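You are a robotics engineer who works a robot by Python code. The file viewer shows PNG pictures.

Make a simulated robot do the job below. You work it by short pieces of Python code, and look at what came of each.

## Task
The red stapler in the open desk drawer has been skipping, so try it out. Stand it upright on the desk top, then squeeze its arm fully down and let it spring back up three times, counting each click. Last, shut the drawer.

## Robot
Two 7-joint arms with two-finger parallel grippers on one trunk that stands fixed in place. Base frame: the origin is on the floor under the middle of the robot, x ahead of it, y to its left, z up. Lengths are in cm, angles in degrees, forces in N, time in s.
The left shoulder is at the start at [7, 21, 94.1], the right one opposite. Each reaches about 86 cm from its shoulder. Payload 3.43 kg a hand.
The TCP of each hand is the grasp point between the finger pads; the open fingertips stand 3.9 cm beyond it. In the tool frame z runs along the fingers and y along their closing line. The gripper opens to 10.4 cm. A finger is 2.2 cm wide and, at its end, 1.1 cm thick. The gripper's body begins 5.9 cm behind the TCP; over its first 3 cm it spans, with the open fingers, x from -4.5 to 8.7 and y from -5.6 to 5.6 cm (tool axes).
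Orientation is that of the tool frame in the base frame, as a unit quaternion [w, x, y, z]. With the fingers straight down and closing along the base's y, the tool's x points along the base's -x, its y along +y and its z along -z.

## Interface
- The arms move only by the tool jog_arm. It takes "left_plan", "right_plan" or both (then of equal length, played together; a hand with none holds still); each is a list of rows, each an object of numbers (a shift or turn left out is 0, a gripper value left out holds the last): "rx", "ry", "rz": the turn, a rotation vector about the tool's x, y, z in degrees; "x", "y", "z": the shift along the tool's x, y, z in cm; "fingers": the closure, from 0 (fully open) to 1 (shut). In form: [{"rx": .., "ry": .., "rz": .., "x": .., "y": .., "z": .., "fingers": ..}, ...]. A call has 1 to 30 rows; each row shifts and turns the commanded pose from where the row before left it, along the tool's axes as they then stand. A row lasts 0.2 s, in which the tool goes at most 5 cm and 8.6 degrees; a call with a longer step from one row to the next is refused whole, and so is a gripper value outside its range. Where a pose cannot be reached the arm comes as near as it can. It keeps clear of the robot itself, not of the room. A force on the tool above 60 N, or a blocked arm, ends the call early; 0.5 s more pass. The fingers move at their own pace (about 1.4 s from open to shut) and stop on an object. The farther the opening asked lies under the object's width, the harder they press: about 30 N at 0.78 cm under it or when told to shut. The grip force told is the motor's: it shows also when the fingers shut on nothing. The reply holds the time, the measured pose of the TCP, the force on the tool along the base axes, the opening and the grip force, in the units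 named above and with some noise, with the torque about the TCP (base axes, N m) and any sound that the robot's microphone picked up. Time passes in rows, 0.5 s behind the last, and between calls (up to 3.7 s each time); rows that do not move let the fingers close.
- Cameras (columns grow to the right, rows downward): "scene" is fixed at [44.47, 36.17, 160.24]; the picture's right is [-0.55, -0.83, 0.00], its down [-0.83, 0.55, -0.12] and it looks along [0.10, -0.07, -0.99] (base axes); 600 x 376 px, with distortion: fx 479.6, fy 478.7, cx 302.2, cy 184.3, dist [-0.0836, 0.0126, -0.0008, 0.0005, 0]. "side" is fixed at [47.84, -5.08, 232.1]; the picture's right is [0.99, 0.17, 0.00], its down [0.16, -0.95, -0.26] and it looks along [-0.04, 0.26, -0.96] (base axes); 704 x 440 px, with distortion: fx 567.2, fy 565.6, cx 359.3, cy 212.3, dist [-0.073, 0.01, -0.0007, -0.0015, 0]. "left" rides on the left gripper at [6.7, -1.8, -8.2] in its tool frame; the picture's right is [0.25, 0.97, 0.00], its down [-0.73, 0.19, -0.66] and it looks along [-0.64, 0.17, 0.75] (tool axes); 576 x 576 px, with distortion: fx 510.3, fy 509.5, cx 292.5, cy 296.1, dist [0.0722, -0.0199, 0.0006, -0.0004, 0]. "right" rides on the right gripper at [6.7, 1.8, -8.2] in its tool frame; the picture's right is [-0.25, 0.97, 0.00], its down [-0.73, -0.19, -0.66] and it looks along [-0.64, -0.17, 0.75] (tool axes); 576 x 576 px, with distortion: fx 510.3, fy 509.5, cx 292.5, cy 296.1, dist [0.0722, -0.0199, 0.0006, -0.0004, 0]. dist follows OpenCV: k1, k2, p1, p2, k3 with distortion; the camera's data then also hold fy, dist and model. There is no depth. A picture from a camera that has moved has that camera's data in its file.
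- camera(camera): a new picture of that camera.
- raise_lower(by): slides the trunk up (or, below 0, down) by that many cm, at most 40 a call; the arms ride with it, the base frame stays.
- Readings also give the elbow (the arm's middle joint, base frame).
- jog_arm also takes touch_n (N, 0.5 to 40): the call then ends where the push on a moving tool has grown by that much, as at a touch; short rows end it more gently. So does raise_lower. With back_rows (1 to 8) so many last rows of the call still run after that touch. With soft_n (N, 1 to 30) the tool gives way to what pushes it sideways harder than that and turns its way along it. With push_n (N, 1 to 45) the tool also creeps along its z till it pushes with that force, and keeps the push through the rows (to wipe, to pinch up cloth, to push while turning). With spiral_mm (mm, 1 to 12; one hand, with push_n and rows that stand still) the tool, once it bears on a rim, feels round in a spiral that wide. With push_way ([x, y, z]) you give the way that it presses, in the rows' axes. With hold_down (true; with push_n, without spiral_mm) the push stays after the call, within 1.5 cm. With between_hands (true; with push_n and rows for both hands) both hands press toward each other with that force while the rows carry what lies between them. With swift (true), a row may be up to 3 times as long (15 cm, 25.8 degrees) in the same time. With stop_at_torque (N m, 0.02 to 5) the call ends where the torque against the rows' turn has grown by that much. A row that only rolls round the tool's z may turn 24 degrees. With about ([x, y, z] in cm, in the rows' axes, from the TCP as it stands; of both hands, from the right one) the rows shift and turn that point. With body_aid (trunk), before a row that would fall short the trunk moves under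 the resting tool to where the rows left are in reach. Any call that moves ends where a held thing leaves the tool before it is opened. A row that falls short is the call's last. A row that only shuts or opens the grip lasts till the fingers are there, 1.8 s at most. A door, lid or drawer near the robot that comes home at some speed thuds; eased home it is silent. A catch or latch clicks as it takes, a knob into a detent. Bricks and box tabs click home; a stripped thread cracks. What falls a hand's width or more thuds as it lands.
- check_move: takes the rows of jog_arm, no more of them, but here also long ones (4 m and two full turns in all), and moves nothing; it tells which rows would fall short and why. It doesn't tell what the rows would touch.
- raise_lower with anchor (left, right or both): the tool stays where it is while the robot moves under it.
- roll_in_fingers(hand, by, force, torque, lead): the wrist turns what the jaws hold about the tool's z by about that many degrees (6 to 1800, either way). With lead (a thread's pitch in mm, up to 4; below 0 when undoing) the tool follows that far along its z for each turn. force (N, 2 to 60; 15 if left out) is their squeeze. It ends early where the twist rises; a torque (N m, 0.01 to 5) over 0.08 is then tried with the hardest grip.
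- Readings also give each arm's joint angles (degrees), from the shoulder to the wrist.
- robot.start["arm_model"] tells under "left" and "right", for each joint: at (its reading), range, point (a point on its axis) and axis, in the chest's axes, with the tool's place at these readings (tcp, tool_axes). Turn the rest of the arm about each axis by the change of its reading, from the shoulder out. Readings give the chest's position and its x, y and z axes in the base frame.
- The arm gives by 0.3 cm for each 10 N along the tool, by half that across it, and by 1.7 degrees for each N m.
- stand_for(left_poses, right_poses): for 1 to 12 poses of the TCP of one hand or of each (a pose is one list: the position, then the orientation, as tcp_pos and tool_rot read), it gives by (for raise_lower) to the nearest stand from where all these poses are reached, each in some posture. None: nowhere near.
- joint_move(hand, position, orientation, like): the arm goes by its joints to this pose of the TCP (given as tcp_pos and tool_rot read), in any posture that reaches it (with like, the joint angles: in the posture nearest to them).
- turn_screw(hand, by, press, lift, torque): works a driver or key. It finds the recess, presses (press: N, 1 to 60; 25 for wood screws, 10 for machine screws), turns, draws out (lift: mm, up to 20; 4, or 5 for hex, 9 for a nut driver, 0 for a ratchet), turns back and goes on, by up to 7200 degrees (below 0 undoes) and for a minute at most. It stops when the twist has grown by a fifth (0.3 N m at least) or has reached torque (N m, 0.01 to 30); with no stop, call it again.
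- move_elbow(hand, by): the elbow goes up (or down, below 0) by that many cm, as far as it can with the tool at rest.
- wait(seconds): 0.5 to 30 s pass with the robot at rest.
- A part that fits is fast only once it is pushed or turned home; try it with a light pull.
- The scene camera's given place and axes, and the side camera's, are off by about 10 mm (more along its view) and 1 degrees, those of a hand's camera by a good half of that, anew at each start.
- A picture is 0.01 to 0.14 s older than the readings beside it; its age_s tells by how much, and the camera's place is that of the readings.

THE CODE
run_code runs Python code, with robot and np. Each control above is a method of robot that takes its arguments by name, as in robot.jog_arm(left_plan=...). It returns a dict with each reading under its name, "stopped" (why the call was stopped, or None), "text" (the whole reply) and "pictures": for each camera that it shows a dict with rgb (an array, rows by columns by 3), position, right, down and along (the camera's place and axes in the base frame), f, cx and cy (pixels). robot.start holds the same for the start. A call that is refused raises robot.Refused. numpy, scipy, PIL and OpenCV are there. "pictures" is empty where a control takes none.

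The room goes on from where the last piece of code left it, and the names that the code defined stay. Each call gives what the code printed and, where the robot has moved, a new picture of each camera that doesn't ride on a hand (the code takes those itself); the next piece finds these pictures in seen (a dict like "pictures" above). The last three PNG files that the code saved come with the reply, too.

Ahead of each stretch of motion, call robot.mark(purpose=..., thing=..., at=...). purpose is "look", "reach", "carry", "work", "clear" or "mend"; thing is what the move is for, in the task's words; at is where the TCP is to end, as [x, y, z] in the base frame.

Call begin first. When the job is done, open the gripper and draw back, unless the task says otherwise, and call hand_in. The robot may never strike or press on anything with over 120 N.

Request:
begin()

```text
The code runs in /workdir/runs/start0.
time_s: 0.0
left_tcp_pos: [37.79, 45.58, 100.16]
left_tool_rot: [0.0, 0.0, 1.0, -0.001]
left_contact_force: [0.7, 0.2, 0.2]
left_torque: [-0.02, 0.03, 0.03]
left_opening: 10.37
left_grip_force: 0.1
left_joint angles: [-7.2, 146.6, 7.6, 90.4, -83.8, 55.9, 101.8]
left_elbow: [13.93, 39.88, 123.37]
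right_tcp_pos: [37.79, 0.44, 102.03]
right_tool_rot: [0.0, -0.001, 1.0, 0.0]
right_contact_force: [-0.6, 0.5, 0.6]
right_torque: [-0.01, 0.04, -0.01]
right_opening: 10.41
right_grip_force: 0.1
right_joint angles: [160.8, 3.6, -118.1, 97.6, -54.5, 66.9, -172.0]
right_elbow: [19.96, -20.16, 127.19]
trunk travel left (down, up): [-43.5, 50.5]
chest position: [0.26, 0.11, 94.06]
chest axes: [[1.0, 0.0, -0.0026], [0.0, 1.0, -0.0017], [0.0026, 0.0017, 1.0]]
at 0 s; pictures: scene, side
```

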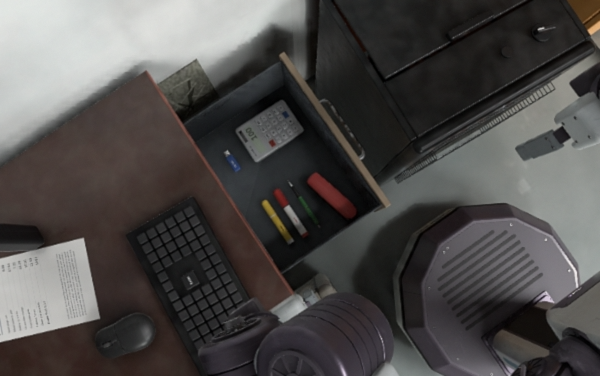

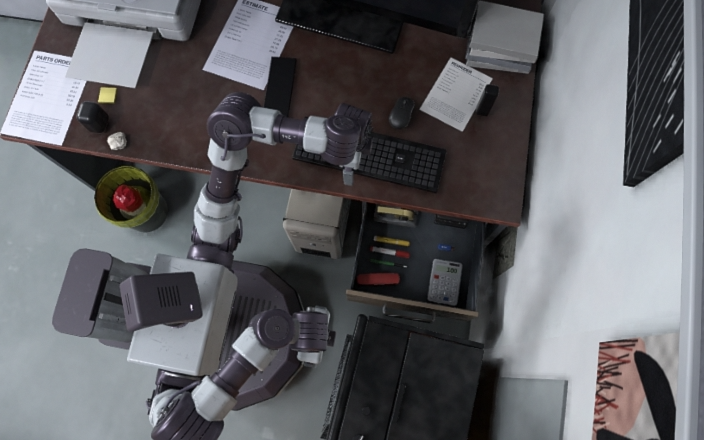

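```python
import cv2, json
from PIL import Image
print(robot.start.keys())
print(robot.start['arm_model'])
P=robot.start['pictures']
for k,v in P.items():
    print(k,{a:(b if a!='rgb' else b.shape) for a,b in v.items()})
def save(img,name,box=None,s=3):
    im=Image.fromarray(img)
    if box: im=im.crop(box)
    im=im.resize((int(im.width*s),int(im.height*s)),Image.BICUBIC); im.save(name)
save(P['scene']['rgb'],'a.png',(160,30,420,300),4)
save(P['side']['rgb'],'b.png',(320,170,520,350),5)
l=robot.camera(camera='left'); r=robot.camera(camera='right')
Image.fromarray(np.hstack([l['pictures']['left']['rgb'],r['pictures']['right']['rgb']])).save('c.png')
```

```text
dict_keys(['stopped', 'text', 'time_s', 'left_tcp_pos', 'left_tool_rot', 'left_contact_force', 'left_torque', 'left_opening', 'left_grip_force', 'left_joint angles', 'left_elbow', 'right_tcp_pos', 'right_tool_rot', 'right_contact_force', 'right_torque', 'right_opening', 'right_grip_force', 'right_joint angles', 'right_elbow', 'trunk travel left (down, up)', 'chest position', 'chest axes', 'pictures', 'arm_model'])
{'left': {'at': [-7.16, 146.65, 7.6, 90.42, -83.76, 55.87, 101.76], 'range': [[-66.0, 170.0], [-23.0, 147.0], [-147.0, 147.0], [2.0, 144.0], [-84.0, 84.0], [-115.0, 115.0], [-172.0, 172.0]], 'point': [[6.75, 13.73, 0.06], [6.75, 20.79, 0.08], [7.84, 26.64, 8.92], [13.38, 39.93, 29.4], [35.84, 39.04, 30.69], [37.15, 45.19, 26.46], [37.18, 45.2, 20.96]], 'axis': [[0.0, -1.0, -0.0017], [0.9925, 0.0002, -0.122], [-0.1019, -0.5484, -0.83], [0.0648, 0.8289, -0.5556], [-0.1091, -0.5476, -0.8296], [-0.979, 0.2038, -0.0057], [-0.0063, -0.0021, 1.0]], 'slides': [False, False, False, False, False, False, False], 'tcp': [37.27, 45.23, 6.51], 'tool_axes': [[-1.0, 0.0, -0.0063], [0.0, 1.0, 0.0021], [0.0063, 0.0021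, -1.0]]}, 'right': {'at': [160.81, 3.64, -118.1, 97.63, -54.5, 66.88, -171.99], 'range': [[-66.0, 170.0], [-23.0, 147.0], [-147.0, 147.0], [2.0, 144.0], [-84.0, 84.0], [-115.0, 115.0], [-172.0, 172.0]], 'point': [[6.75, -14.04, 0.02], [6.75, -21.11, 0.01], [10.22, -21.8, 10.06], [19.72, -20.75, 33.2], [30.17, -0.92, 31.01], [37.08, 0.06, 28.07], [37.11, 0.07, 22.57]], 'axis': [[0.0, -1.0, -0.0017], [0.9453, 0.0006, -0.3263], [0.3256, -0.065, 0.9433], [-0.8241, 0.4695, 0.3168], [0.3843, 0.0525, 0.9217], [-0.1398, 0.9902, 0.0019], [0.005, 0.0026, -1.0]], 'slides': [False, False, False, False, False, False, False], 'tcp': [37.18, 0.11, 8.12], 'tool_axes': [[-1.0, -0.0005, -0.005], [-0.0005, 1.0, 0.0026], [0.005, 0.0026, -1.0]]}}
scene {'position': array([ 44.47,  36.17, 160.24]), 'right': array([-0.5529, -0.8332,  0.    ]), 'down': array([-0.8274,  0.549 , -0.1184]), 'along': array([ 0.0986, -0.0654, -0.993 ]), 'f': 479.6, 'cx': 302.2, 'cy': 184.3, 'fy': 478.7, 'dist': array([-0.0836,  0.0126, -0.0008,  0.0005,  0.    ]), 'model': 'radial', 'age_s': 0.093, 'rgb': (376, 600, 3)}
right {'position': array([ 31.13,   2.18, 110.12]), 'right': array([ 0.2525,  0.9676, -0.0028]), 'down': array([ 0.7307, -0.1888,  0.6562]), 'along': array([ 0.6344, -0.1677, -0.7546]), 'f': 510.3, 'cx': 292.5, 'cy': 296.1, 'fy': 509.5, 'dist': array([ 0.0722, -0.0199,  0.0006, -0.0004,  0.    ]), 'model': 'radial', 'age_s': 0.039, 'rgb': (576, 576, 3)}
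left {'position': array([ 30.99,  43.83, 108.37]), 'right': array([-2.536e-01,  9.673e-01, -5.000e-04]), 'down': array([0.7289, 0.1915, 0.6573]), 'along': array([ 0.6359,  0.1663, -0.7537]), 'f': 510.3, 'cx': 292.5, 'cy': 296.1, 'fy': 509.5, 'dist': array([ 0.0722, -0.0199,  0.0006, -0.0004,  0.    ]), 'model': 'radial', 'age_s': 0.044, 'rgb': (576, 576, 3)}
side {'position': array([ 47.84,  -5.08, 232.1 ]), 'right': array([0.9854, 0.1704, 0.    ]), 'down': array([ 0.1644, -0.9508, -0.2626]), 'along': array([-0.0447,  0.2588, -0.9649]), 'f': 567.2, 'cx': 359.3, 'cy': 212.3, 'fy': 565.6, 'dist': array([-0.073 ,  0.01  , -0.0007, -0.0015,  0.    ]), 'model': 'radial', 'age_s': 0.076, 'rgb': (440, 704, 3)}
at 0 s; pictures: a.png, b.png, c.png
```

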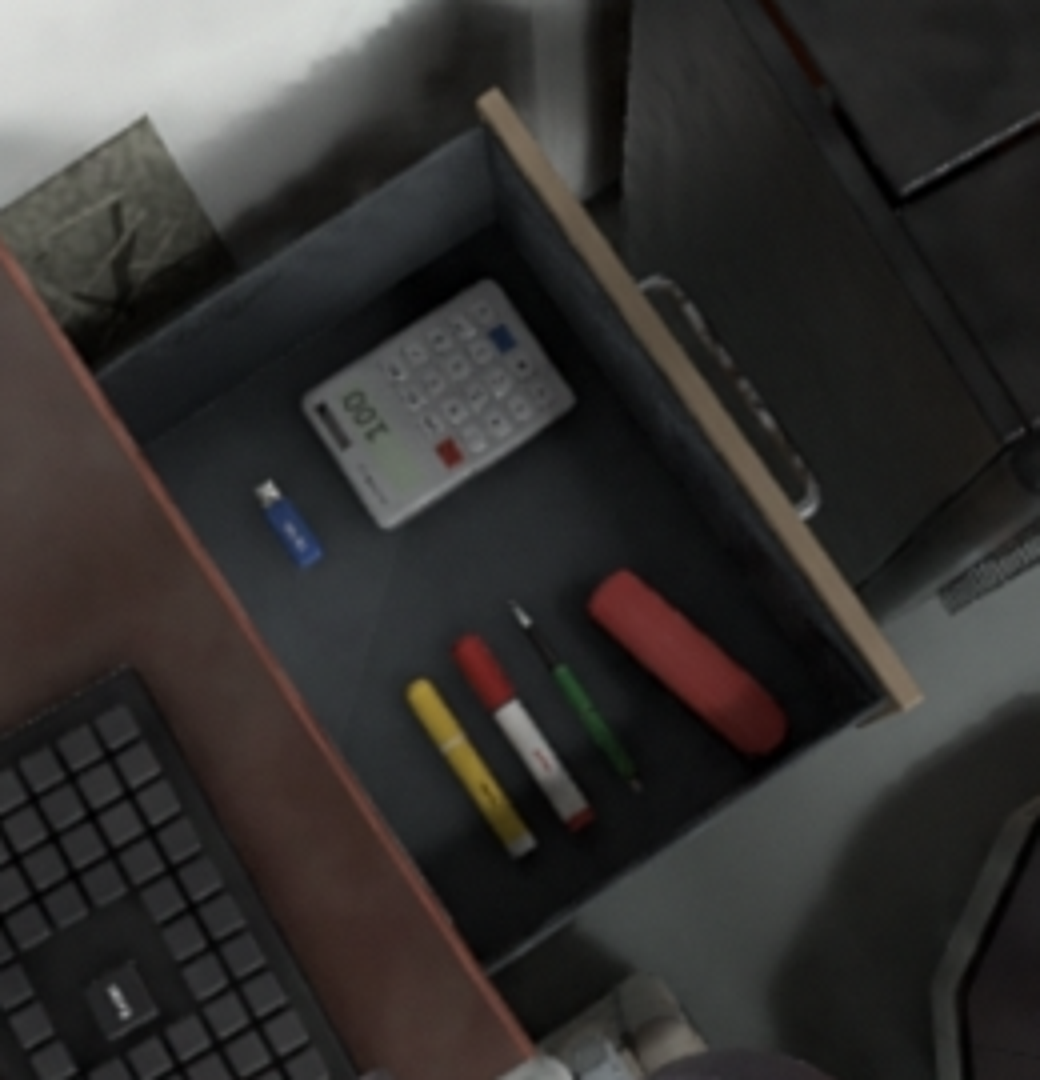

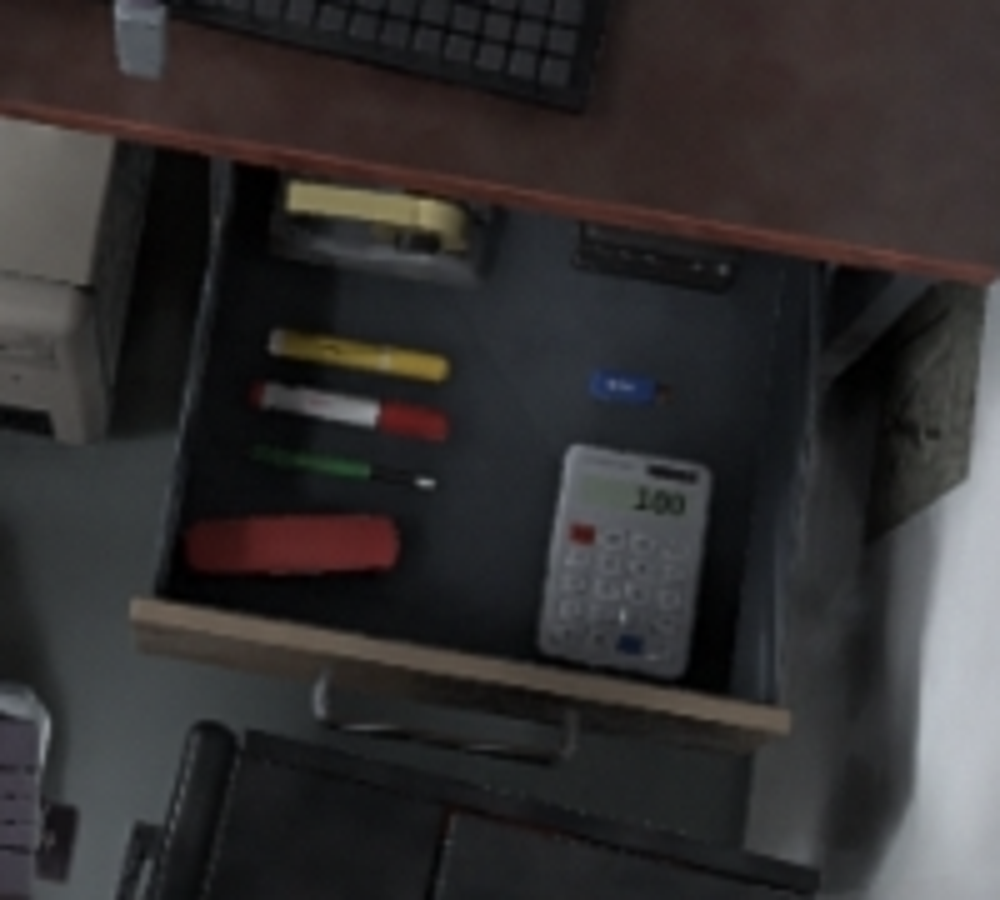

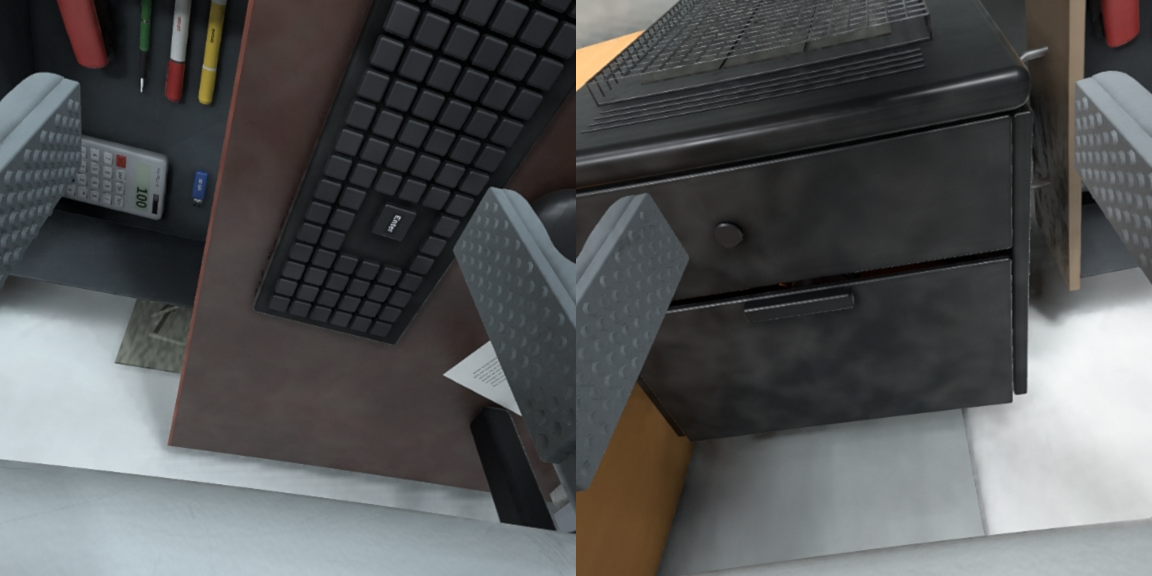

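```python
from scipy.spatial.transform import Rotation as Rot
def K(c): return np.array([[c['f'],0,c['cx']],[0,c['fy'],c['cy']],[0,0,1.]])
def RC(c): return np.stack([c['right'],c['down'],c['along']],1)
def ray(c,uv):
    p=cv2.undistortPoints(np.array([[uv]],float),K(c),np.array(c['dist'],float))[0,0]
    d=RC(c)@np.array([p[0],p[1],1.]); return np.array(c['position'],float),d/np.linalg.norm(d)
def atz(c,uv,z):
    o,d=ray(c,uv); return o+d*(z-o[2])/d[2]
def proj(c,X):
    X=np.atleast_2d(np.array(X,float)); pc=(X-c['position'])@RC(c)
    return cv2.projectPoints(pc,np.zeros(3),np.zeros(3),K(c),np.array(c['dist'],float))[0][:,0]
def tri(*obs):
    A=np.zeros((3,3));b=np.zeros(3)
    for c,uv in obs:
        o,d=ray(c,uv);M=np.eye(3)-np.outer(d,d);A+=M;b+=M@o
    X=np.linalg.solve(A,b)
    return X.round(2),[np.round(proj(c,X)[0]-uv,1) for c,uv in obs]
S=P['scene'];D=P['side'];L0=l['pictures']['left'];R0=r['pictures']['right']
a=lambda x,y:(160+x/4-.5,30+y/4-.5)
b=lambda x,y:(320+x/5-.5,170+y/5-.5)
print('desk corner',tri((S,(147,71)),(D,(520,226)),(L0,(169,445))))
print('front R',tri((S,a(487,95)),(D,b(789,718)),(R0,(1075-576,290))))
print('front L',tri((S,a(912,703)),(D,b(133,610))))
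print('calc red',tri((S,a(450,453)),(D,b(581,534)),(L0,(121,161))))
print('usb',tri((S,a(293,533)),(D,b(622,386)),(L0,(201,185))))
print('pen tip',tri((S,a(520,617)),(D,b(425,483)),(L0,(142,85))))
print('yellow tip',tri((S,a(417,682)),(D,b(450,368)),(L0,(205,103))))
print('stapler end',tri((S,a(605,585)),(D,b(398,540)),(L0,(95,66)),(R0,(1120-576,45))))
print('stapler end2',tri((S,a(775,745)),(D,b(187,546))))
print('kbd corner',tri((S,(192,196)),(D,(437,192)),(L0,(255,310))))
print('enter',tri((S,(189,280)),(D,(400,158)),(L0,(394,222))))
print('handle',tri((S,a(665,280)),(D,b(568,755))),tri((S,a(818,505)),(D,b(320,720))))
def enh(img,g=0.55): return (255*(img/255.)**g).astype(np.uint8)
save(enh(L0['rgb']),'a.png',(0,0,260,200),4)
save(enh(R0['rgb']),'b.png',(400,0,576,160),5)
save(enh(S['rgb']),'c.png',(280,140,400,250),8)
```

```text
desk corner (array([87.68, 42.64, 72.79]), [array([ 2.4, -0.5]), array([ 1.7, -3.4]), array([-4.1, -3.5])])
front R (array([81.21, 16.9 , 57.78]), [array([1.9, 2.3]), array([ 1.7, -1.9]), array([-3.9,  2.1])])
front L (array([40.33, 16.3 , 55.84]), [array([0.9, 1.3]), array([1.1, 0.1])])
calc red (array([68.97, 28.72, 41.4 ]), [array([1.1, 0.9]), array([ 1.9, -1. ]), array([-2. , -2.5])])
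usb (array([70.44, 39.78, 40.22]), [array([1. , 0.7]), array([ 1.8, -1.4]), array([-2.6, -2.6])])
pen tip (array([58.08, 30.69, 40.14]), [array([1. , 0.3]), array([ 2. , -1.2]), array([-2.2, -4.2])])
yellow tip (array([58.29, 38.68, 40.38]), [array([-0.4,  0.7]), array([ 1.2, -0.6]), array([-3., -3.])])
stapler end (array([56.36, 25.84, 43.61]), [array([-0.2,  1.6]), array([ 1. , -1.1]), array([-3.1, -1.2]), array([-3.5,  1.5])])
stapler end2 (array([42.52, 22.5 , 44.5 ]), [array([0.6, 0.8]), array([0.8, 0.1])])
kbd corner (array([62.15, 48.05, 74.02]), [array([ 1.7, -0.1]), array([ 1.4, -2.4]), array([-4.3, -3.5])])
enter (array([49.7 , 56.32, 74.96]), [array([ 1.6, -0.5]), array([ 0.9, -2.4]), array([-5.3, -3.3])])
handle (array([69.05, 12.76, 49.19]), [array([1.2, 1. ]), array([ 1.2, -0.2])]) (array([53.04, 12.45, 46.74]), [array([0.7, 0.8]), array([ 0.8, -0. ])])
at 0 s; pictures: a.png, b.png, c.png
```

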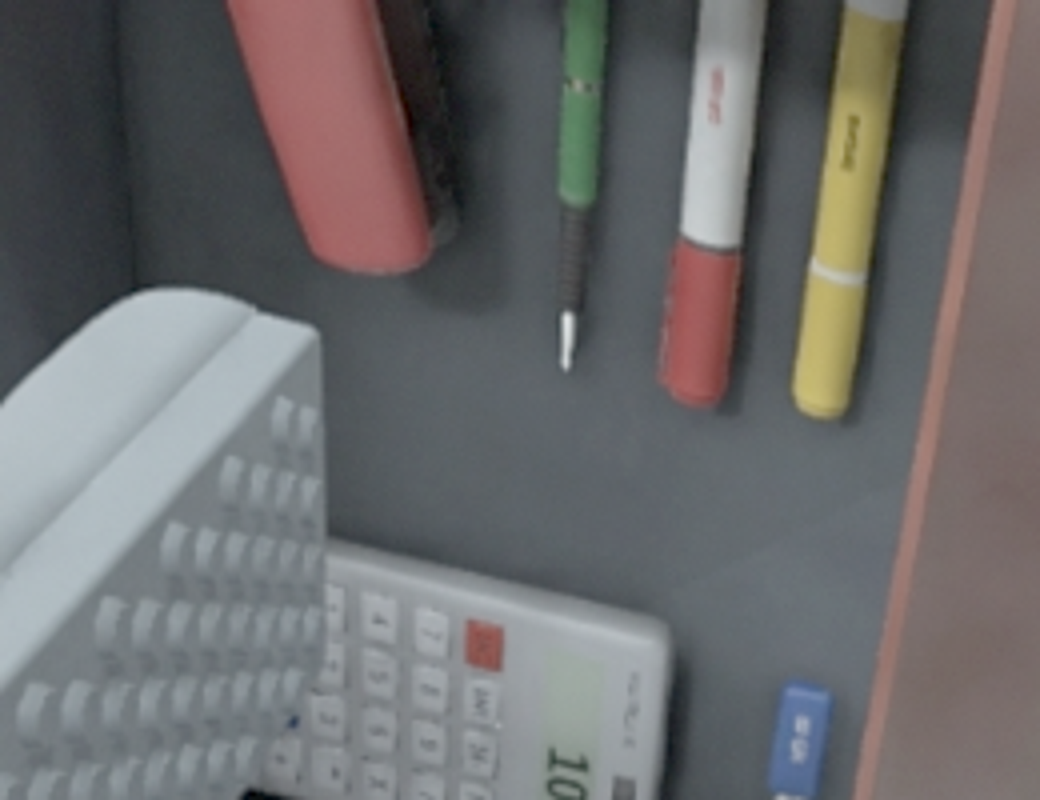

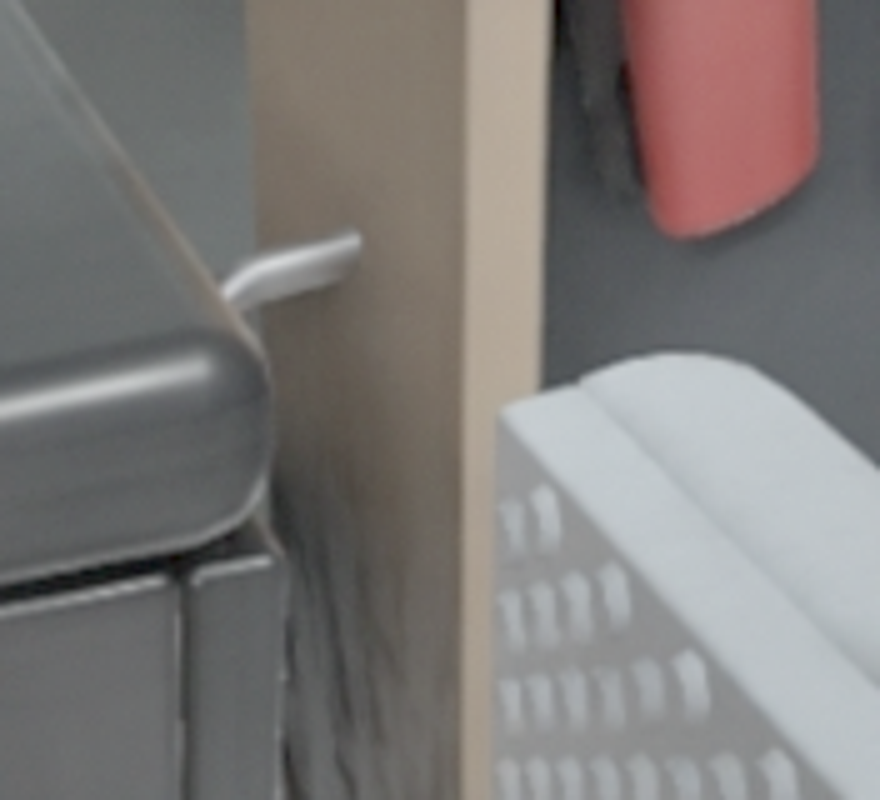

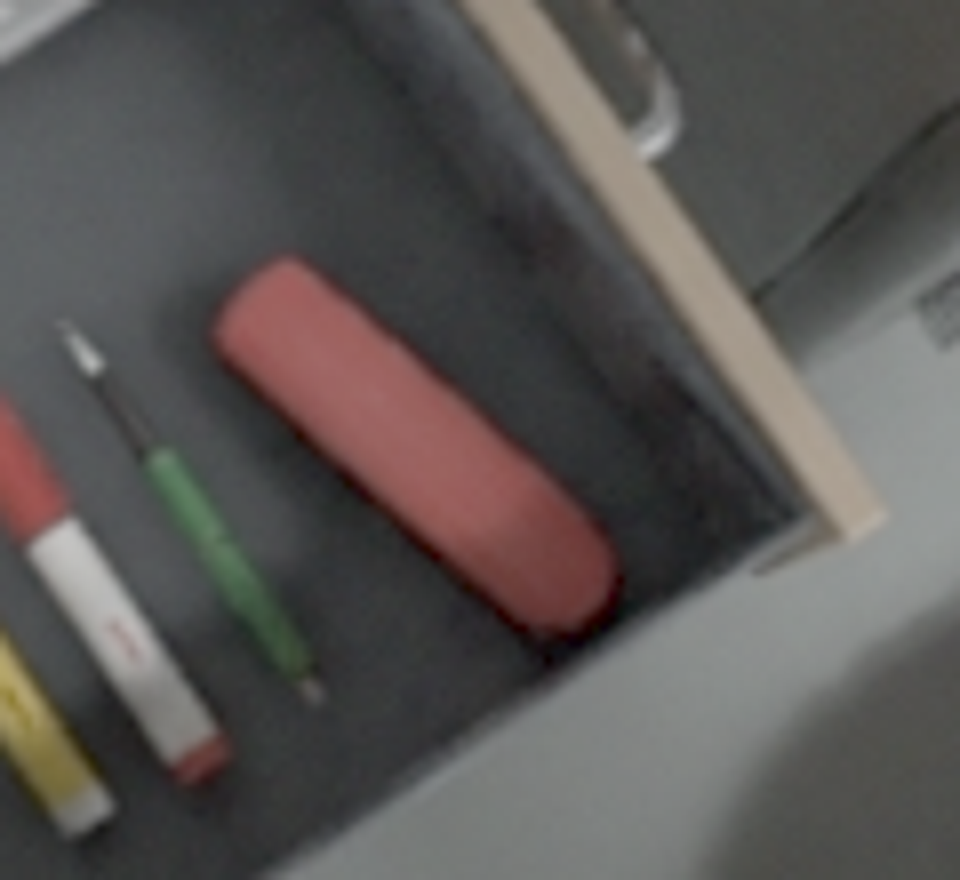

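```python
save(enh(S['rgb']),'a.png',(480,50,600,190),7)
save(enh(D['rgb']),'b.png',(220,280,360,400),7)
save(enh(D['rgb']),'c.png',(280,80,420,200),7)
```

```text
at 0 s; pictures: a.png, b.png, c.png
```

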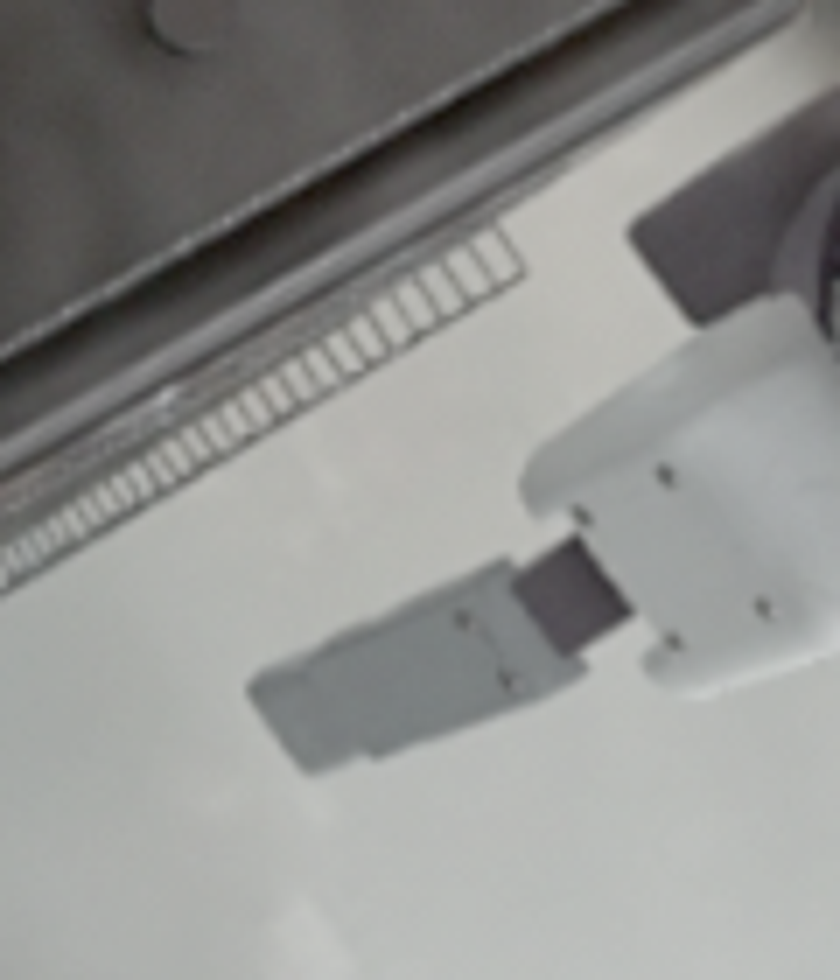

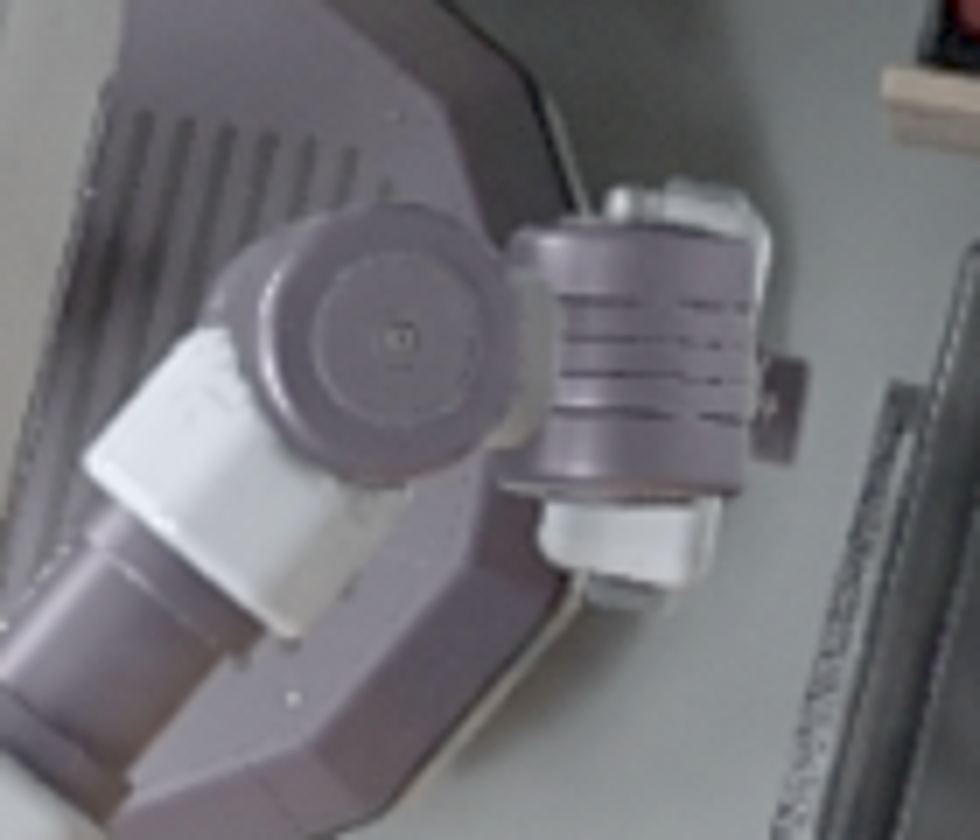

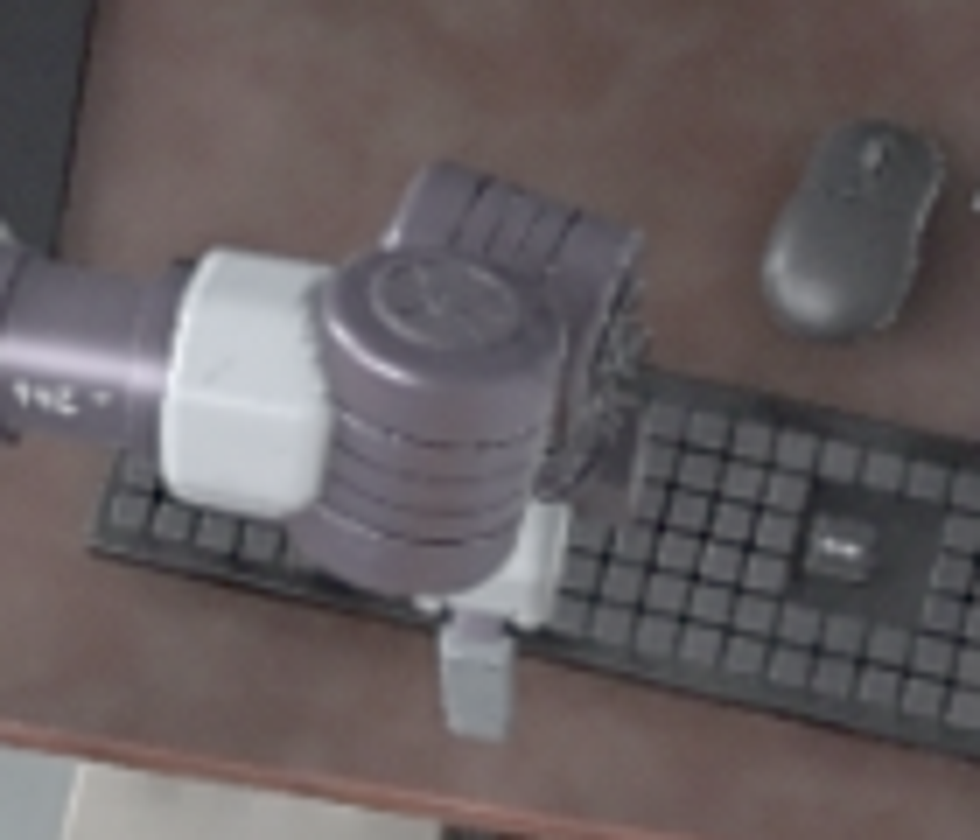

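```python
def avg(cam,n=6):
    ps=[robot.camera(camera=cam)['pictures'][cam] for i in range(n)]
    c=dict(ps[-1]); c['rgb']=np.mean([p['rgb'].astype(float) for p in ps],0).round().astype(np.uint8)
    for k in ['position','right','down','along']: c[k]=np.mean([p[k] for p in ps],0)
    return c
S=avg('scene');D=avg('side');L0=avg('left',4);R0=avg('right',4)
def ortho(c,z,x0,x1,y0,y1,s=10,g=0.6,grid=10):
    xs=np.arange(x0,x1,1/s);ys=np.arange(y1,y0,-1/s)
    X,Y=np.meshgrid(xs,ys);pts=np.stack([X,Y,np.full_like(X,z)],-1).reshape(-1,3)
    pc=(pts-c['position'])@RC(c); xn=pc[:,0]/pc[:,2]; yn=pc[:,1]/pc[:,2]
    k1,k2,p1,p2,k3=c['dist']; r2=xn**2+yn**2; f=1+k1*r2+k2*r2*r2
    u=c['f']*(xn*f+2*p1*xn*yn+p2*(r2+2*xn*xn))+c['cx']; v=c['fy']*(yn*f+p1*(r2+2*yn*yn)+2*p2*xn*yn)+c['cy']
    u[(r2>1.2)|(pc[:,2]<=0)]=-10
    im=cv2.remap(enh(c['rgb'],g),u.reshape(X.shape).astype(np.float32),v.reshape(X.shape).astype(np.float32),cv2.INTER_CUBIC)
    ov=im.copy()
    for x in np.arange(np.ceil(x0/grid)*grid,x1,grid):
        cv2.line(ov,(int((x-x0)*s),0),(int((x-x0)*s),im.shape[0]),(0,255,255),1)
    for y in np.arange(np.ceil(y0/grid)*grid,y1,grid):
        cv2.line(ov,(0,int((y1-y)*s)),(im.shape[1],int((y1-y)*s)),(0,255,255),1)
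    im=cv2.addWeighted(im,.7,ov,.3,0)
    for x in np.arange(np.ceil(x0/grid)*grid,x1,grid): cv2.putText(im,'%g'%x,(int((x-x0)*s)+2,12),0,.4,(255,255,0))
    for y in np.arange(np.ceil(y0/grid)*grid,y1,grid): cv2.putText(im,'%g'%y,(2,int((y1-y)*s)-2),0,.4,(255,255,0))
    return im
Image.fromarray(ortho(D,73,-30,100,-20,105,8)).save('a.png')
save(enh(S['rgb']),'b.png',None,2.4)
save(enh(D['rgb']),'c.png',(270,120,560,440),4)
```

```text
at 0 s; pictures: a.png, b.png, c.png
```

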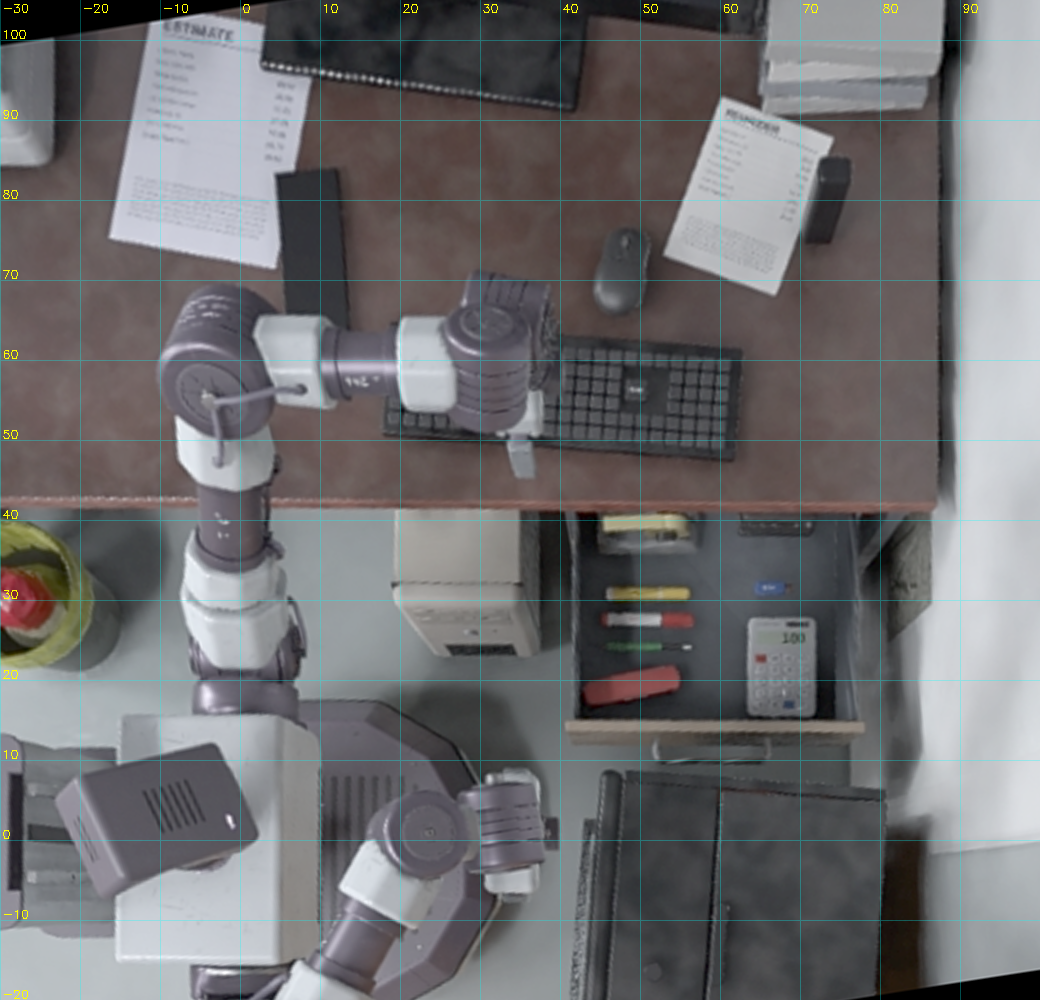

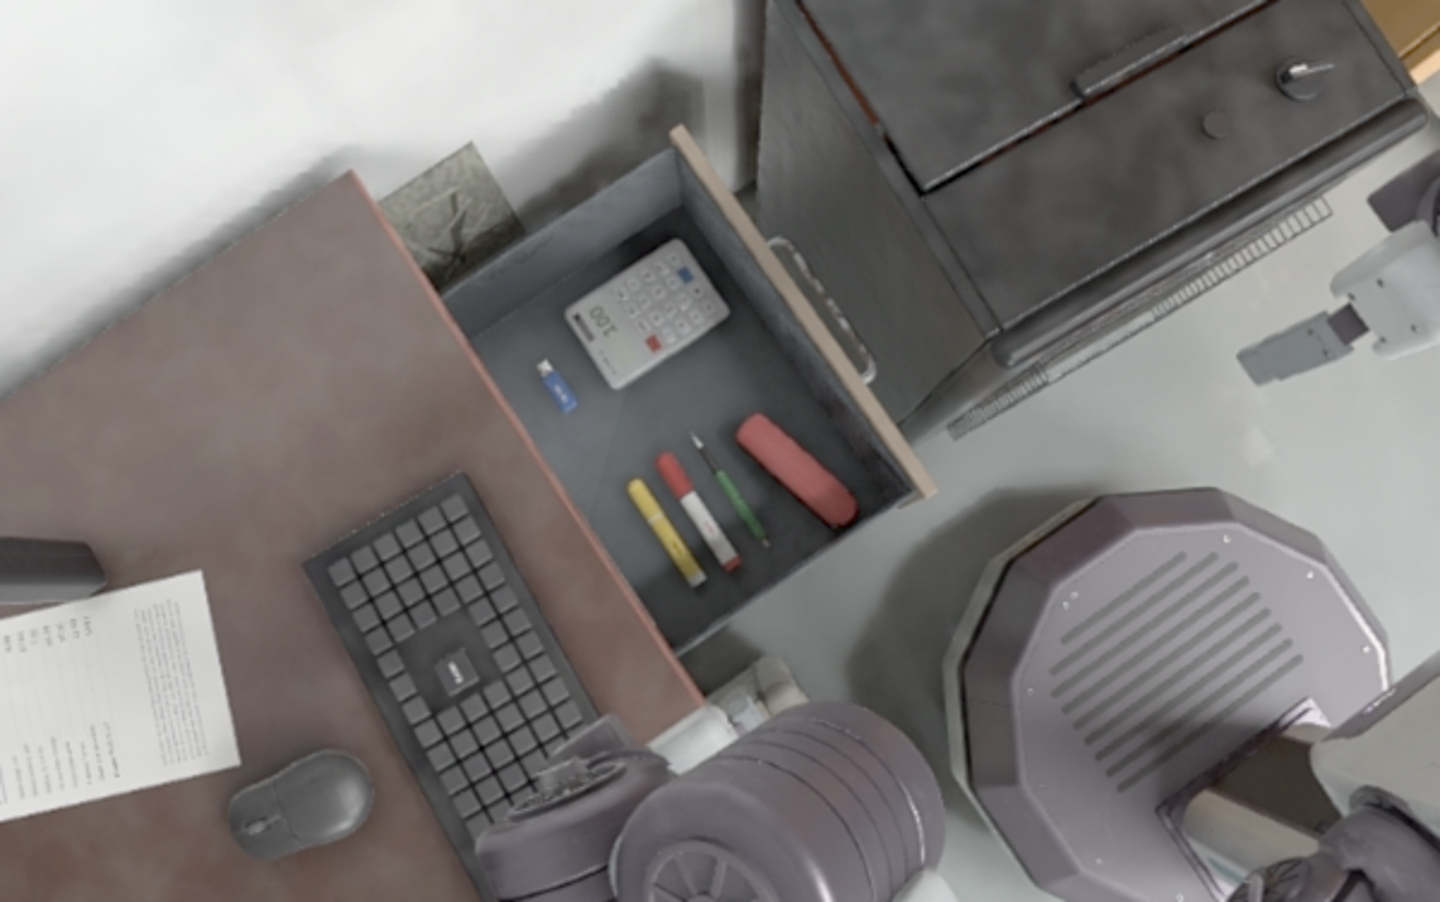

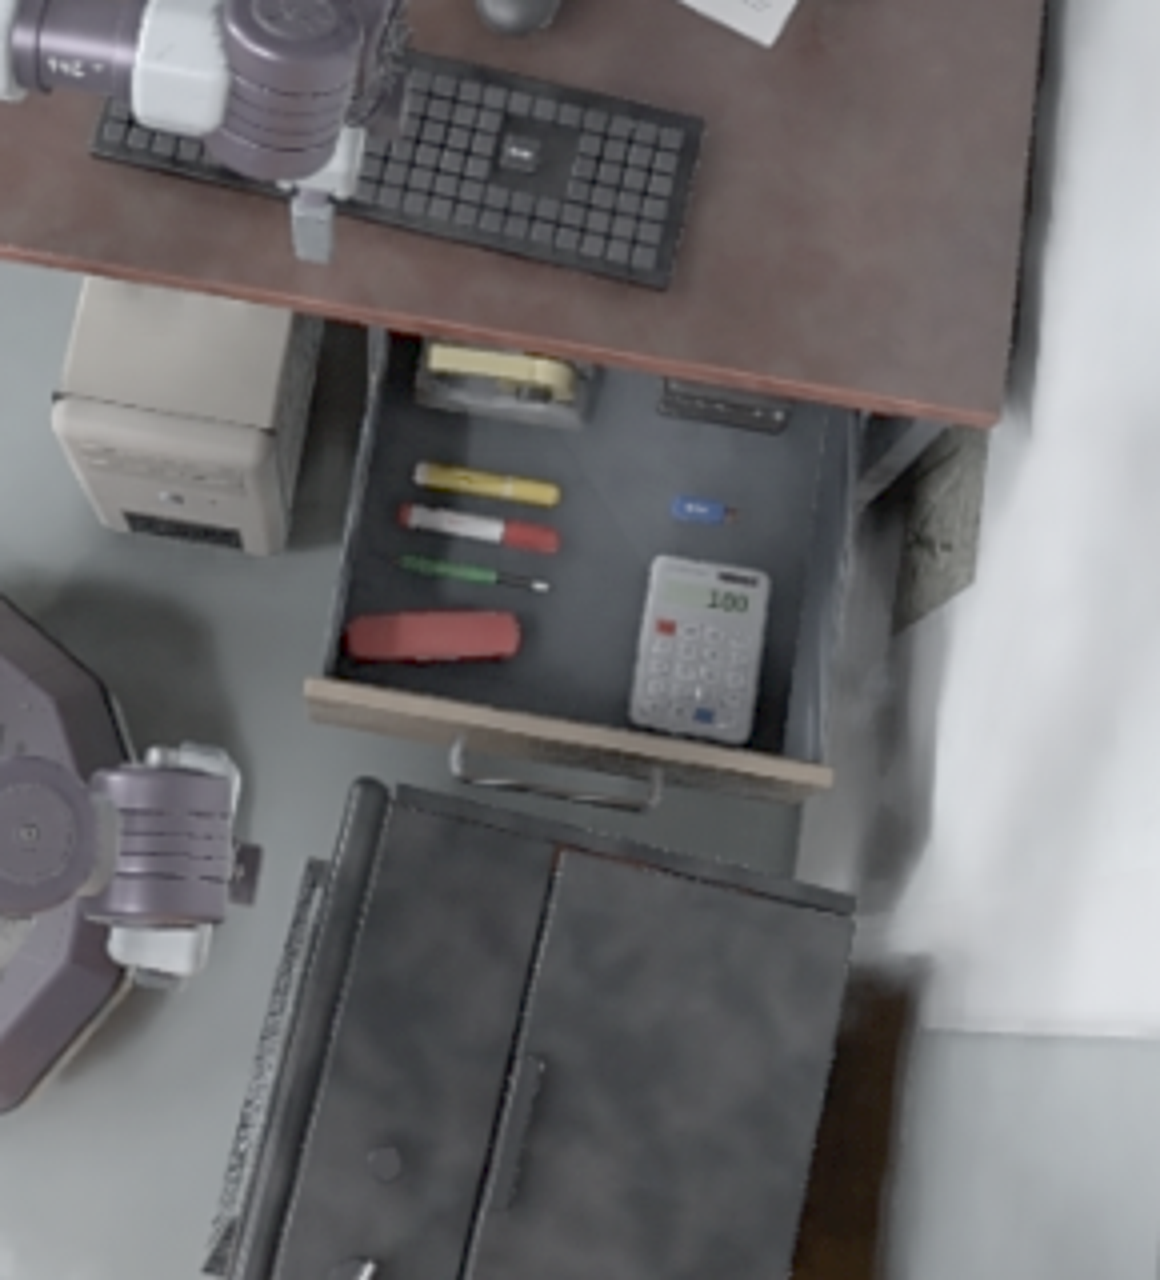

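```python
s2=lambda x,y:(x/2.4-.5,y/2.4-.5)
d4=lambda x,y:(270+x/4-.5,120+y/4-.5)
print('cab corner',tri((S,s2(987,338)),(D,d4(398,787)),(R0,(1031-576,112))))
print('cab mid',tri((S,s2(923,192)),(D,d4(558,850)),(R0,(1012-576,255))))
print('cab knob',tri((S,s2(1216,125)),(D,d4(384,1163)),(R0,(729-576,236))))
print('cab far',tri((D,d4(855,897)),(R0,(1027-576,393))))
print('paper corner',tri((S,s2(201,571)),(D,d4(771,45)),(L0,(443,375))))
print('side wall L',tri((S,s2(913,493)),(D,d4(329,678))))
print('side wall R',tri((S,s2(677,148)),(D,d4(820,765))))
save(enh(L0['rgb']),'a.png',None,2)
save(enh(R0['rgb']),'b.png',None,2)
save(enh(D['rgb']),'c.png',(170,0,560,220),3.5)
```

```text
cab corner (array([48.4 ,  9.12, 73.03]), [array([1. , 2.2]), array([ 1. , -2.1]), array([-9.5,  6.1])])
cab mid (array([60.33,  6.77, 73.87]), [array([2.1, 3.3]), array([ 2.4, -2.4]), array([-8. ,  3.5])])
cab knob (array([ 52.19, -16.14,  73.72]), [array([1.1, 3.3]), array([ 2.7, -0.4]), array([-4.5,  1.2])])
cab far (array([80.44,  6.97, 73.45]), [array([ 0.2, -2.6]), array([-6.4,  0.9])])
paper corner (array([66.93, 68.94, 73.47]), [array([ 2.2, -0.5]), array([ 0.5, -2.5]), array([-4.1, -1.3])])
side wall L (array([41.59, 17.48, 54.88]), [array([0.1, 0.2]), array([ 0.1, -0. ])])
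side wall R (array([80.66, 17.34, 55.53]), [array([1.7, 1. ]), array([ 1.4, -0.5])])
at 0 s; pictures: a.png, b.png, c.png
```

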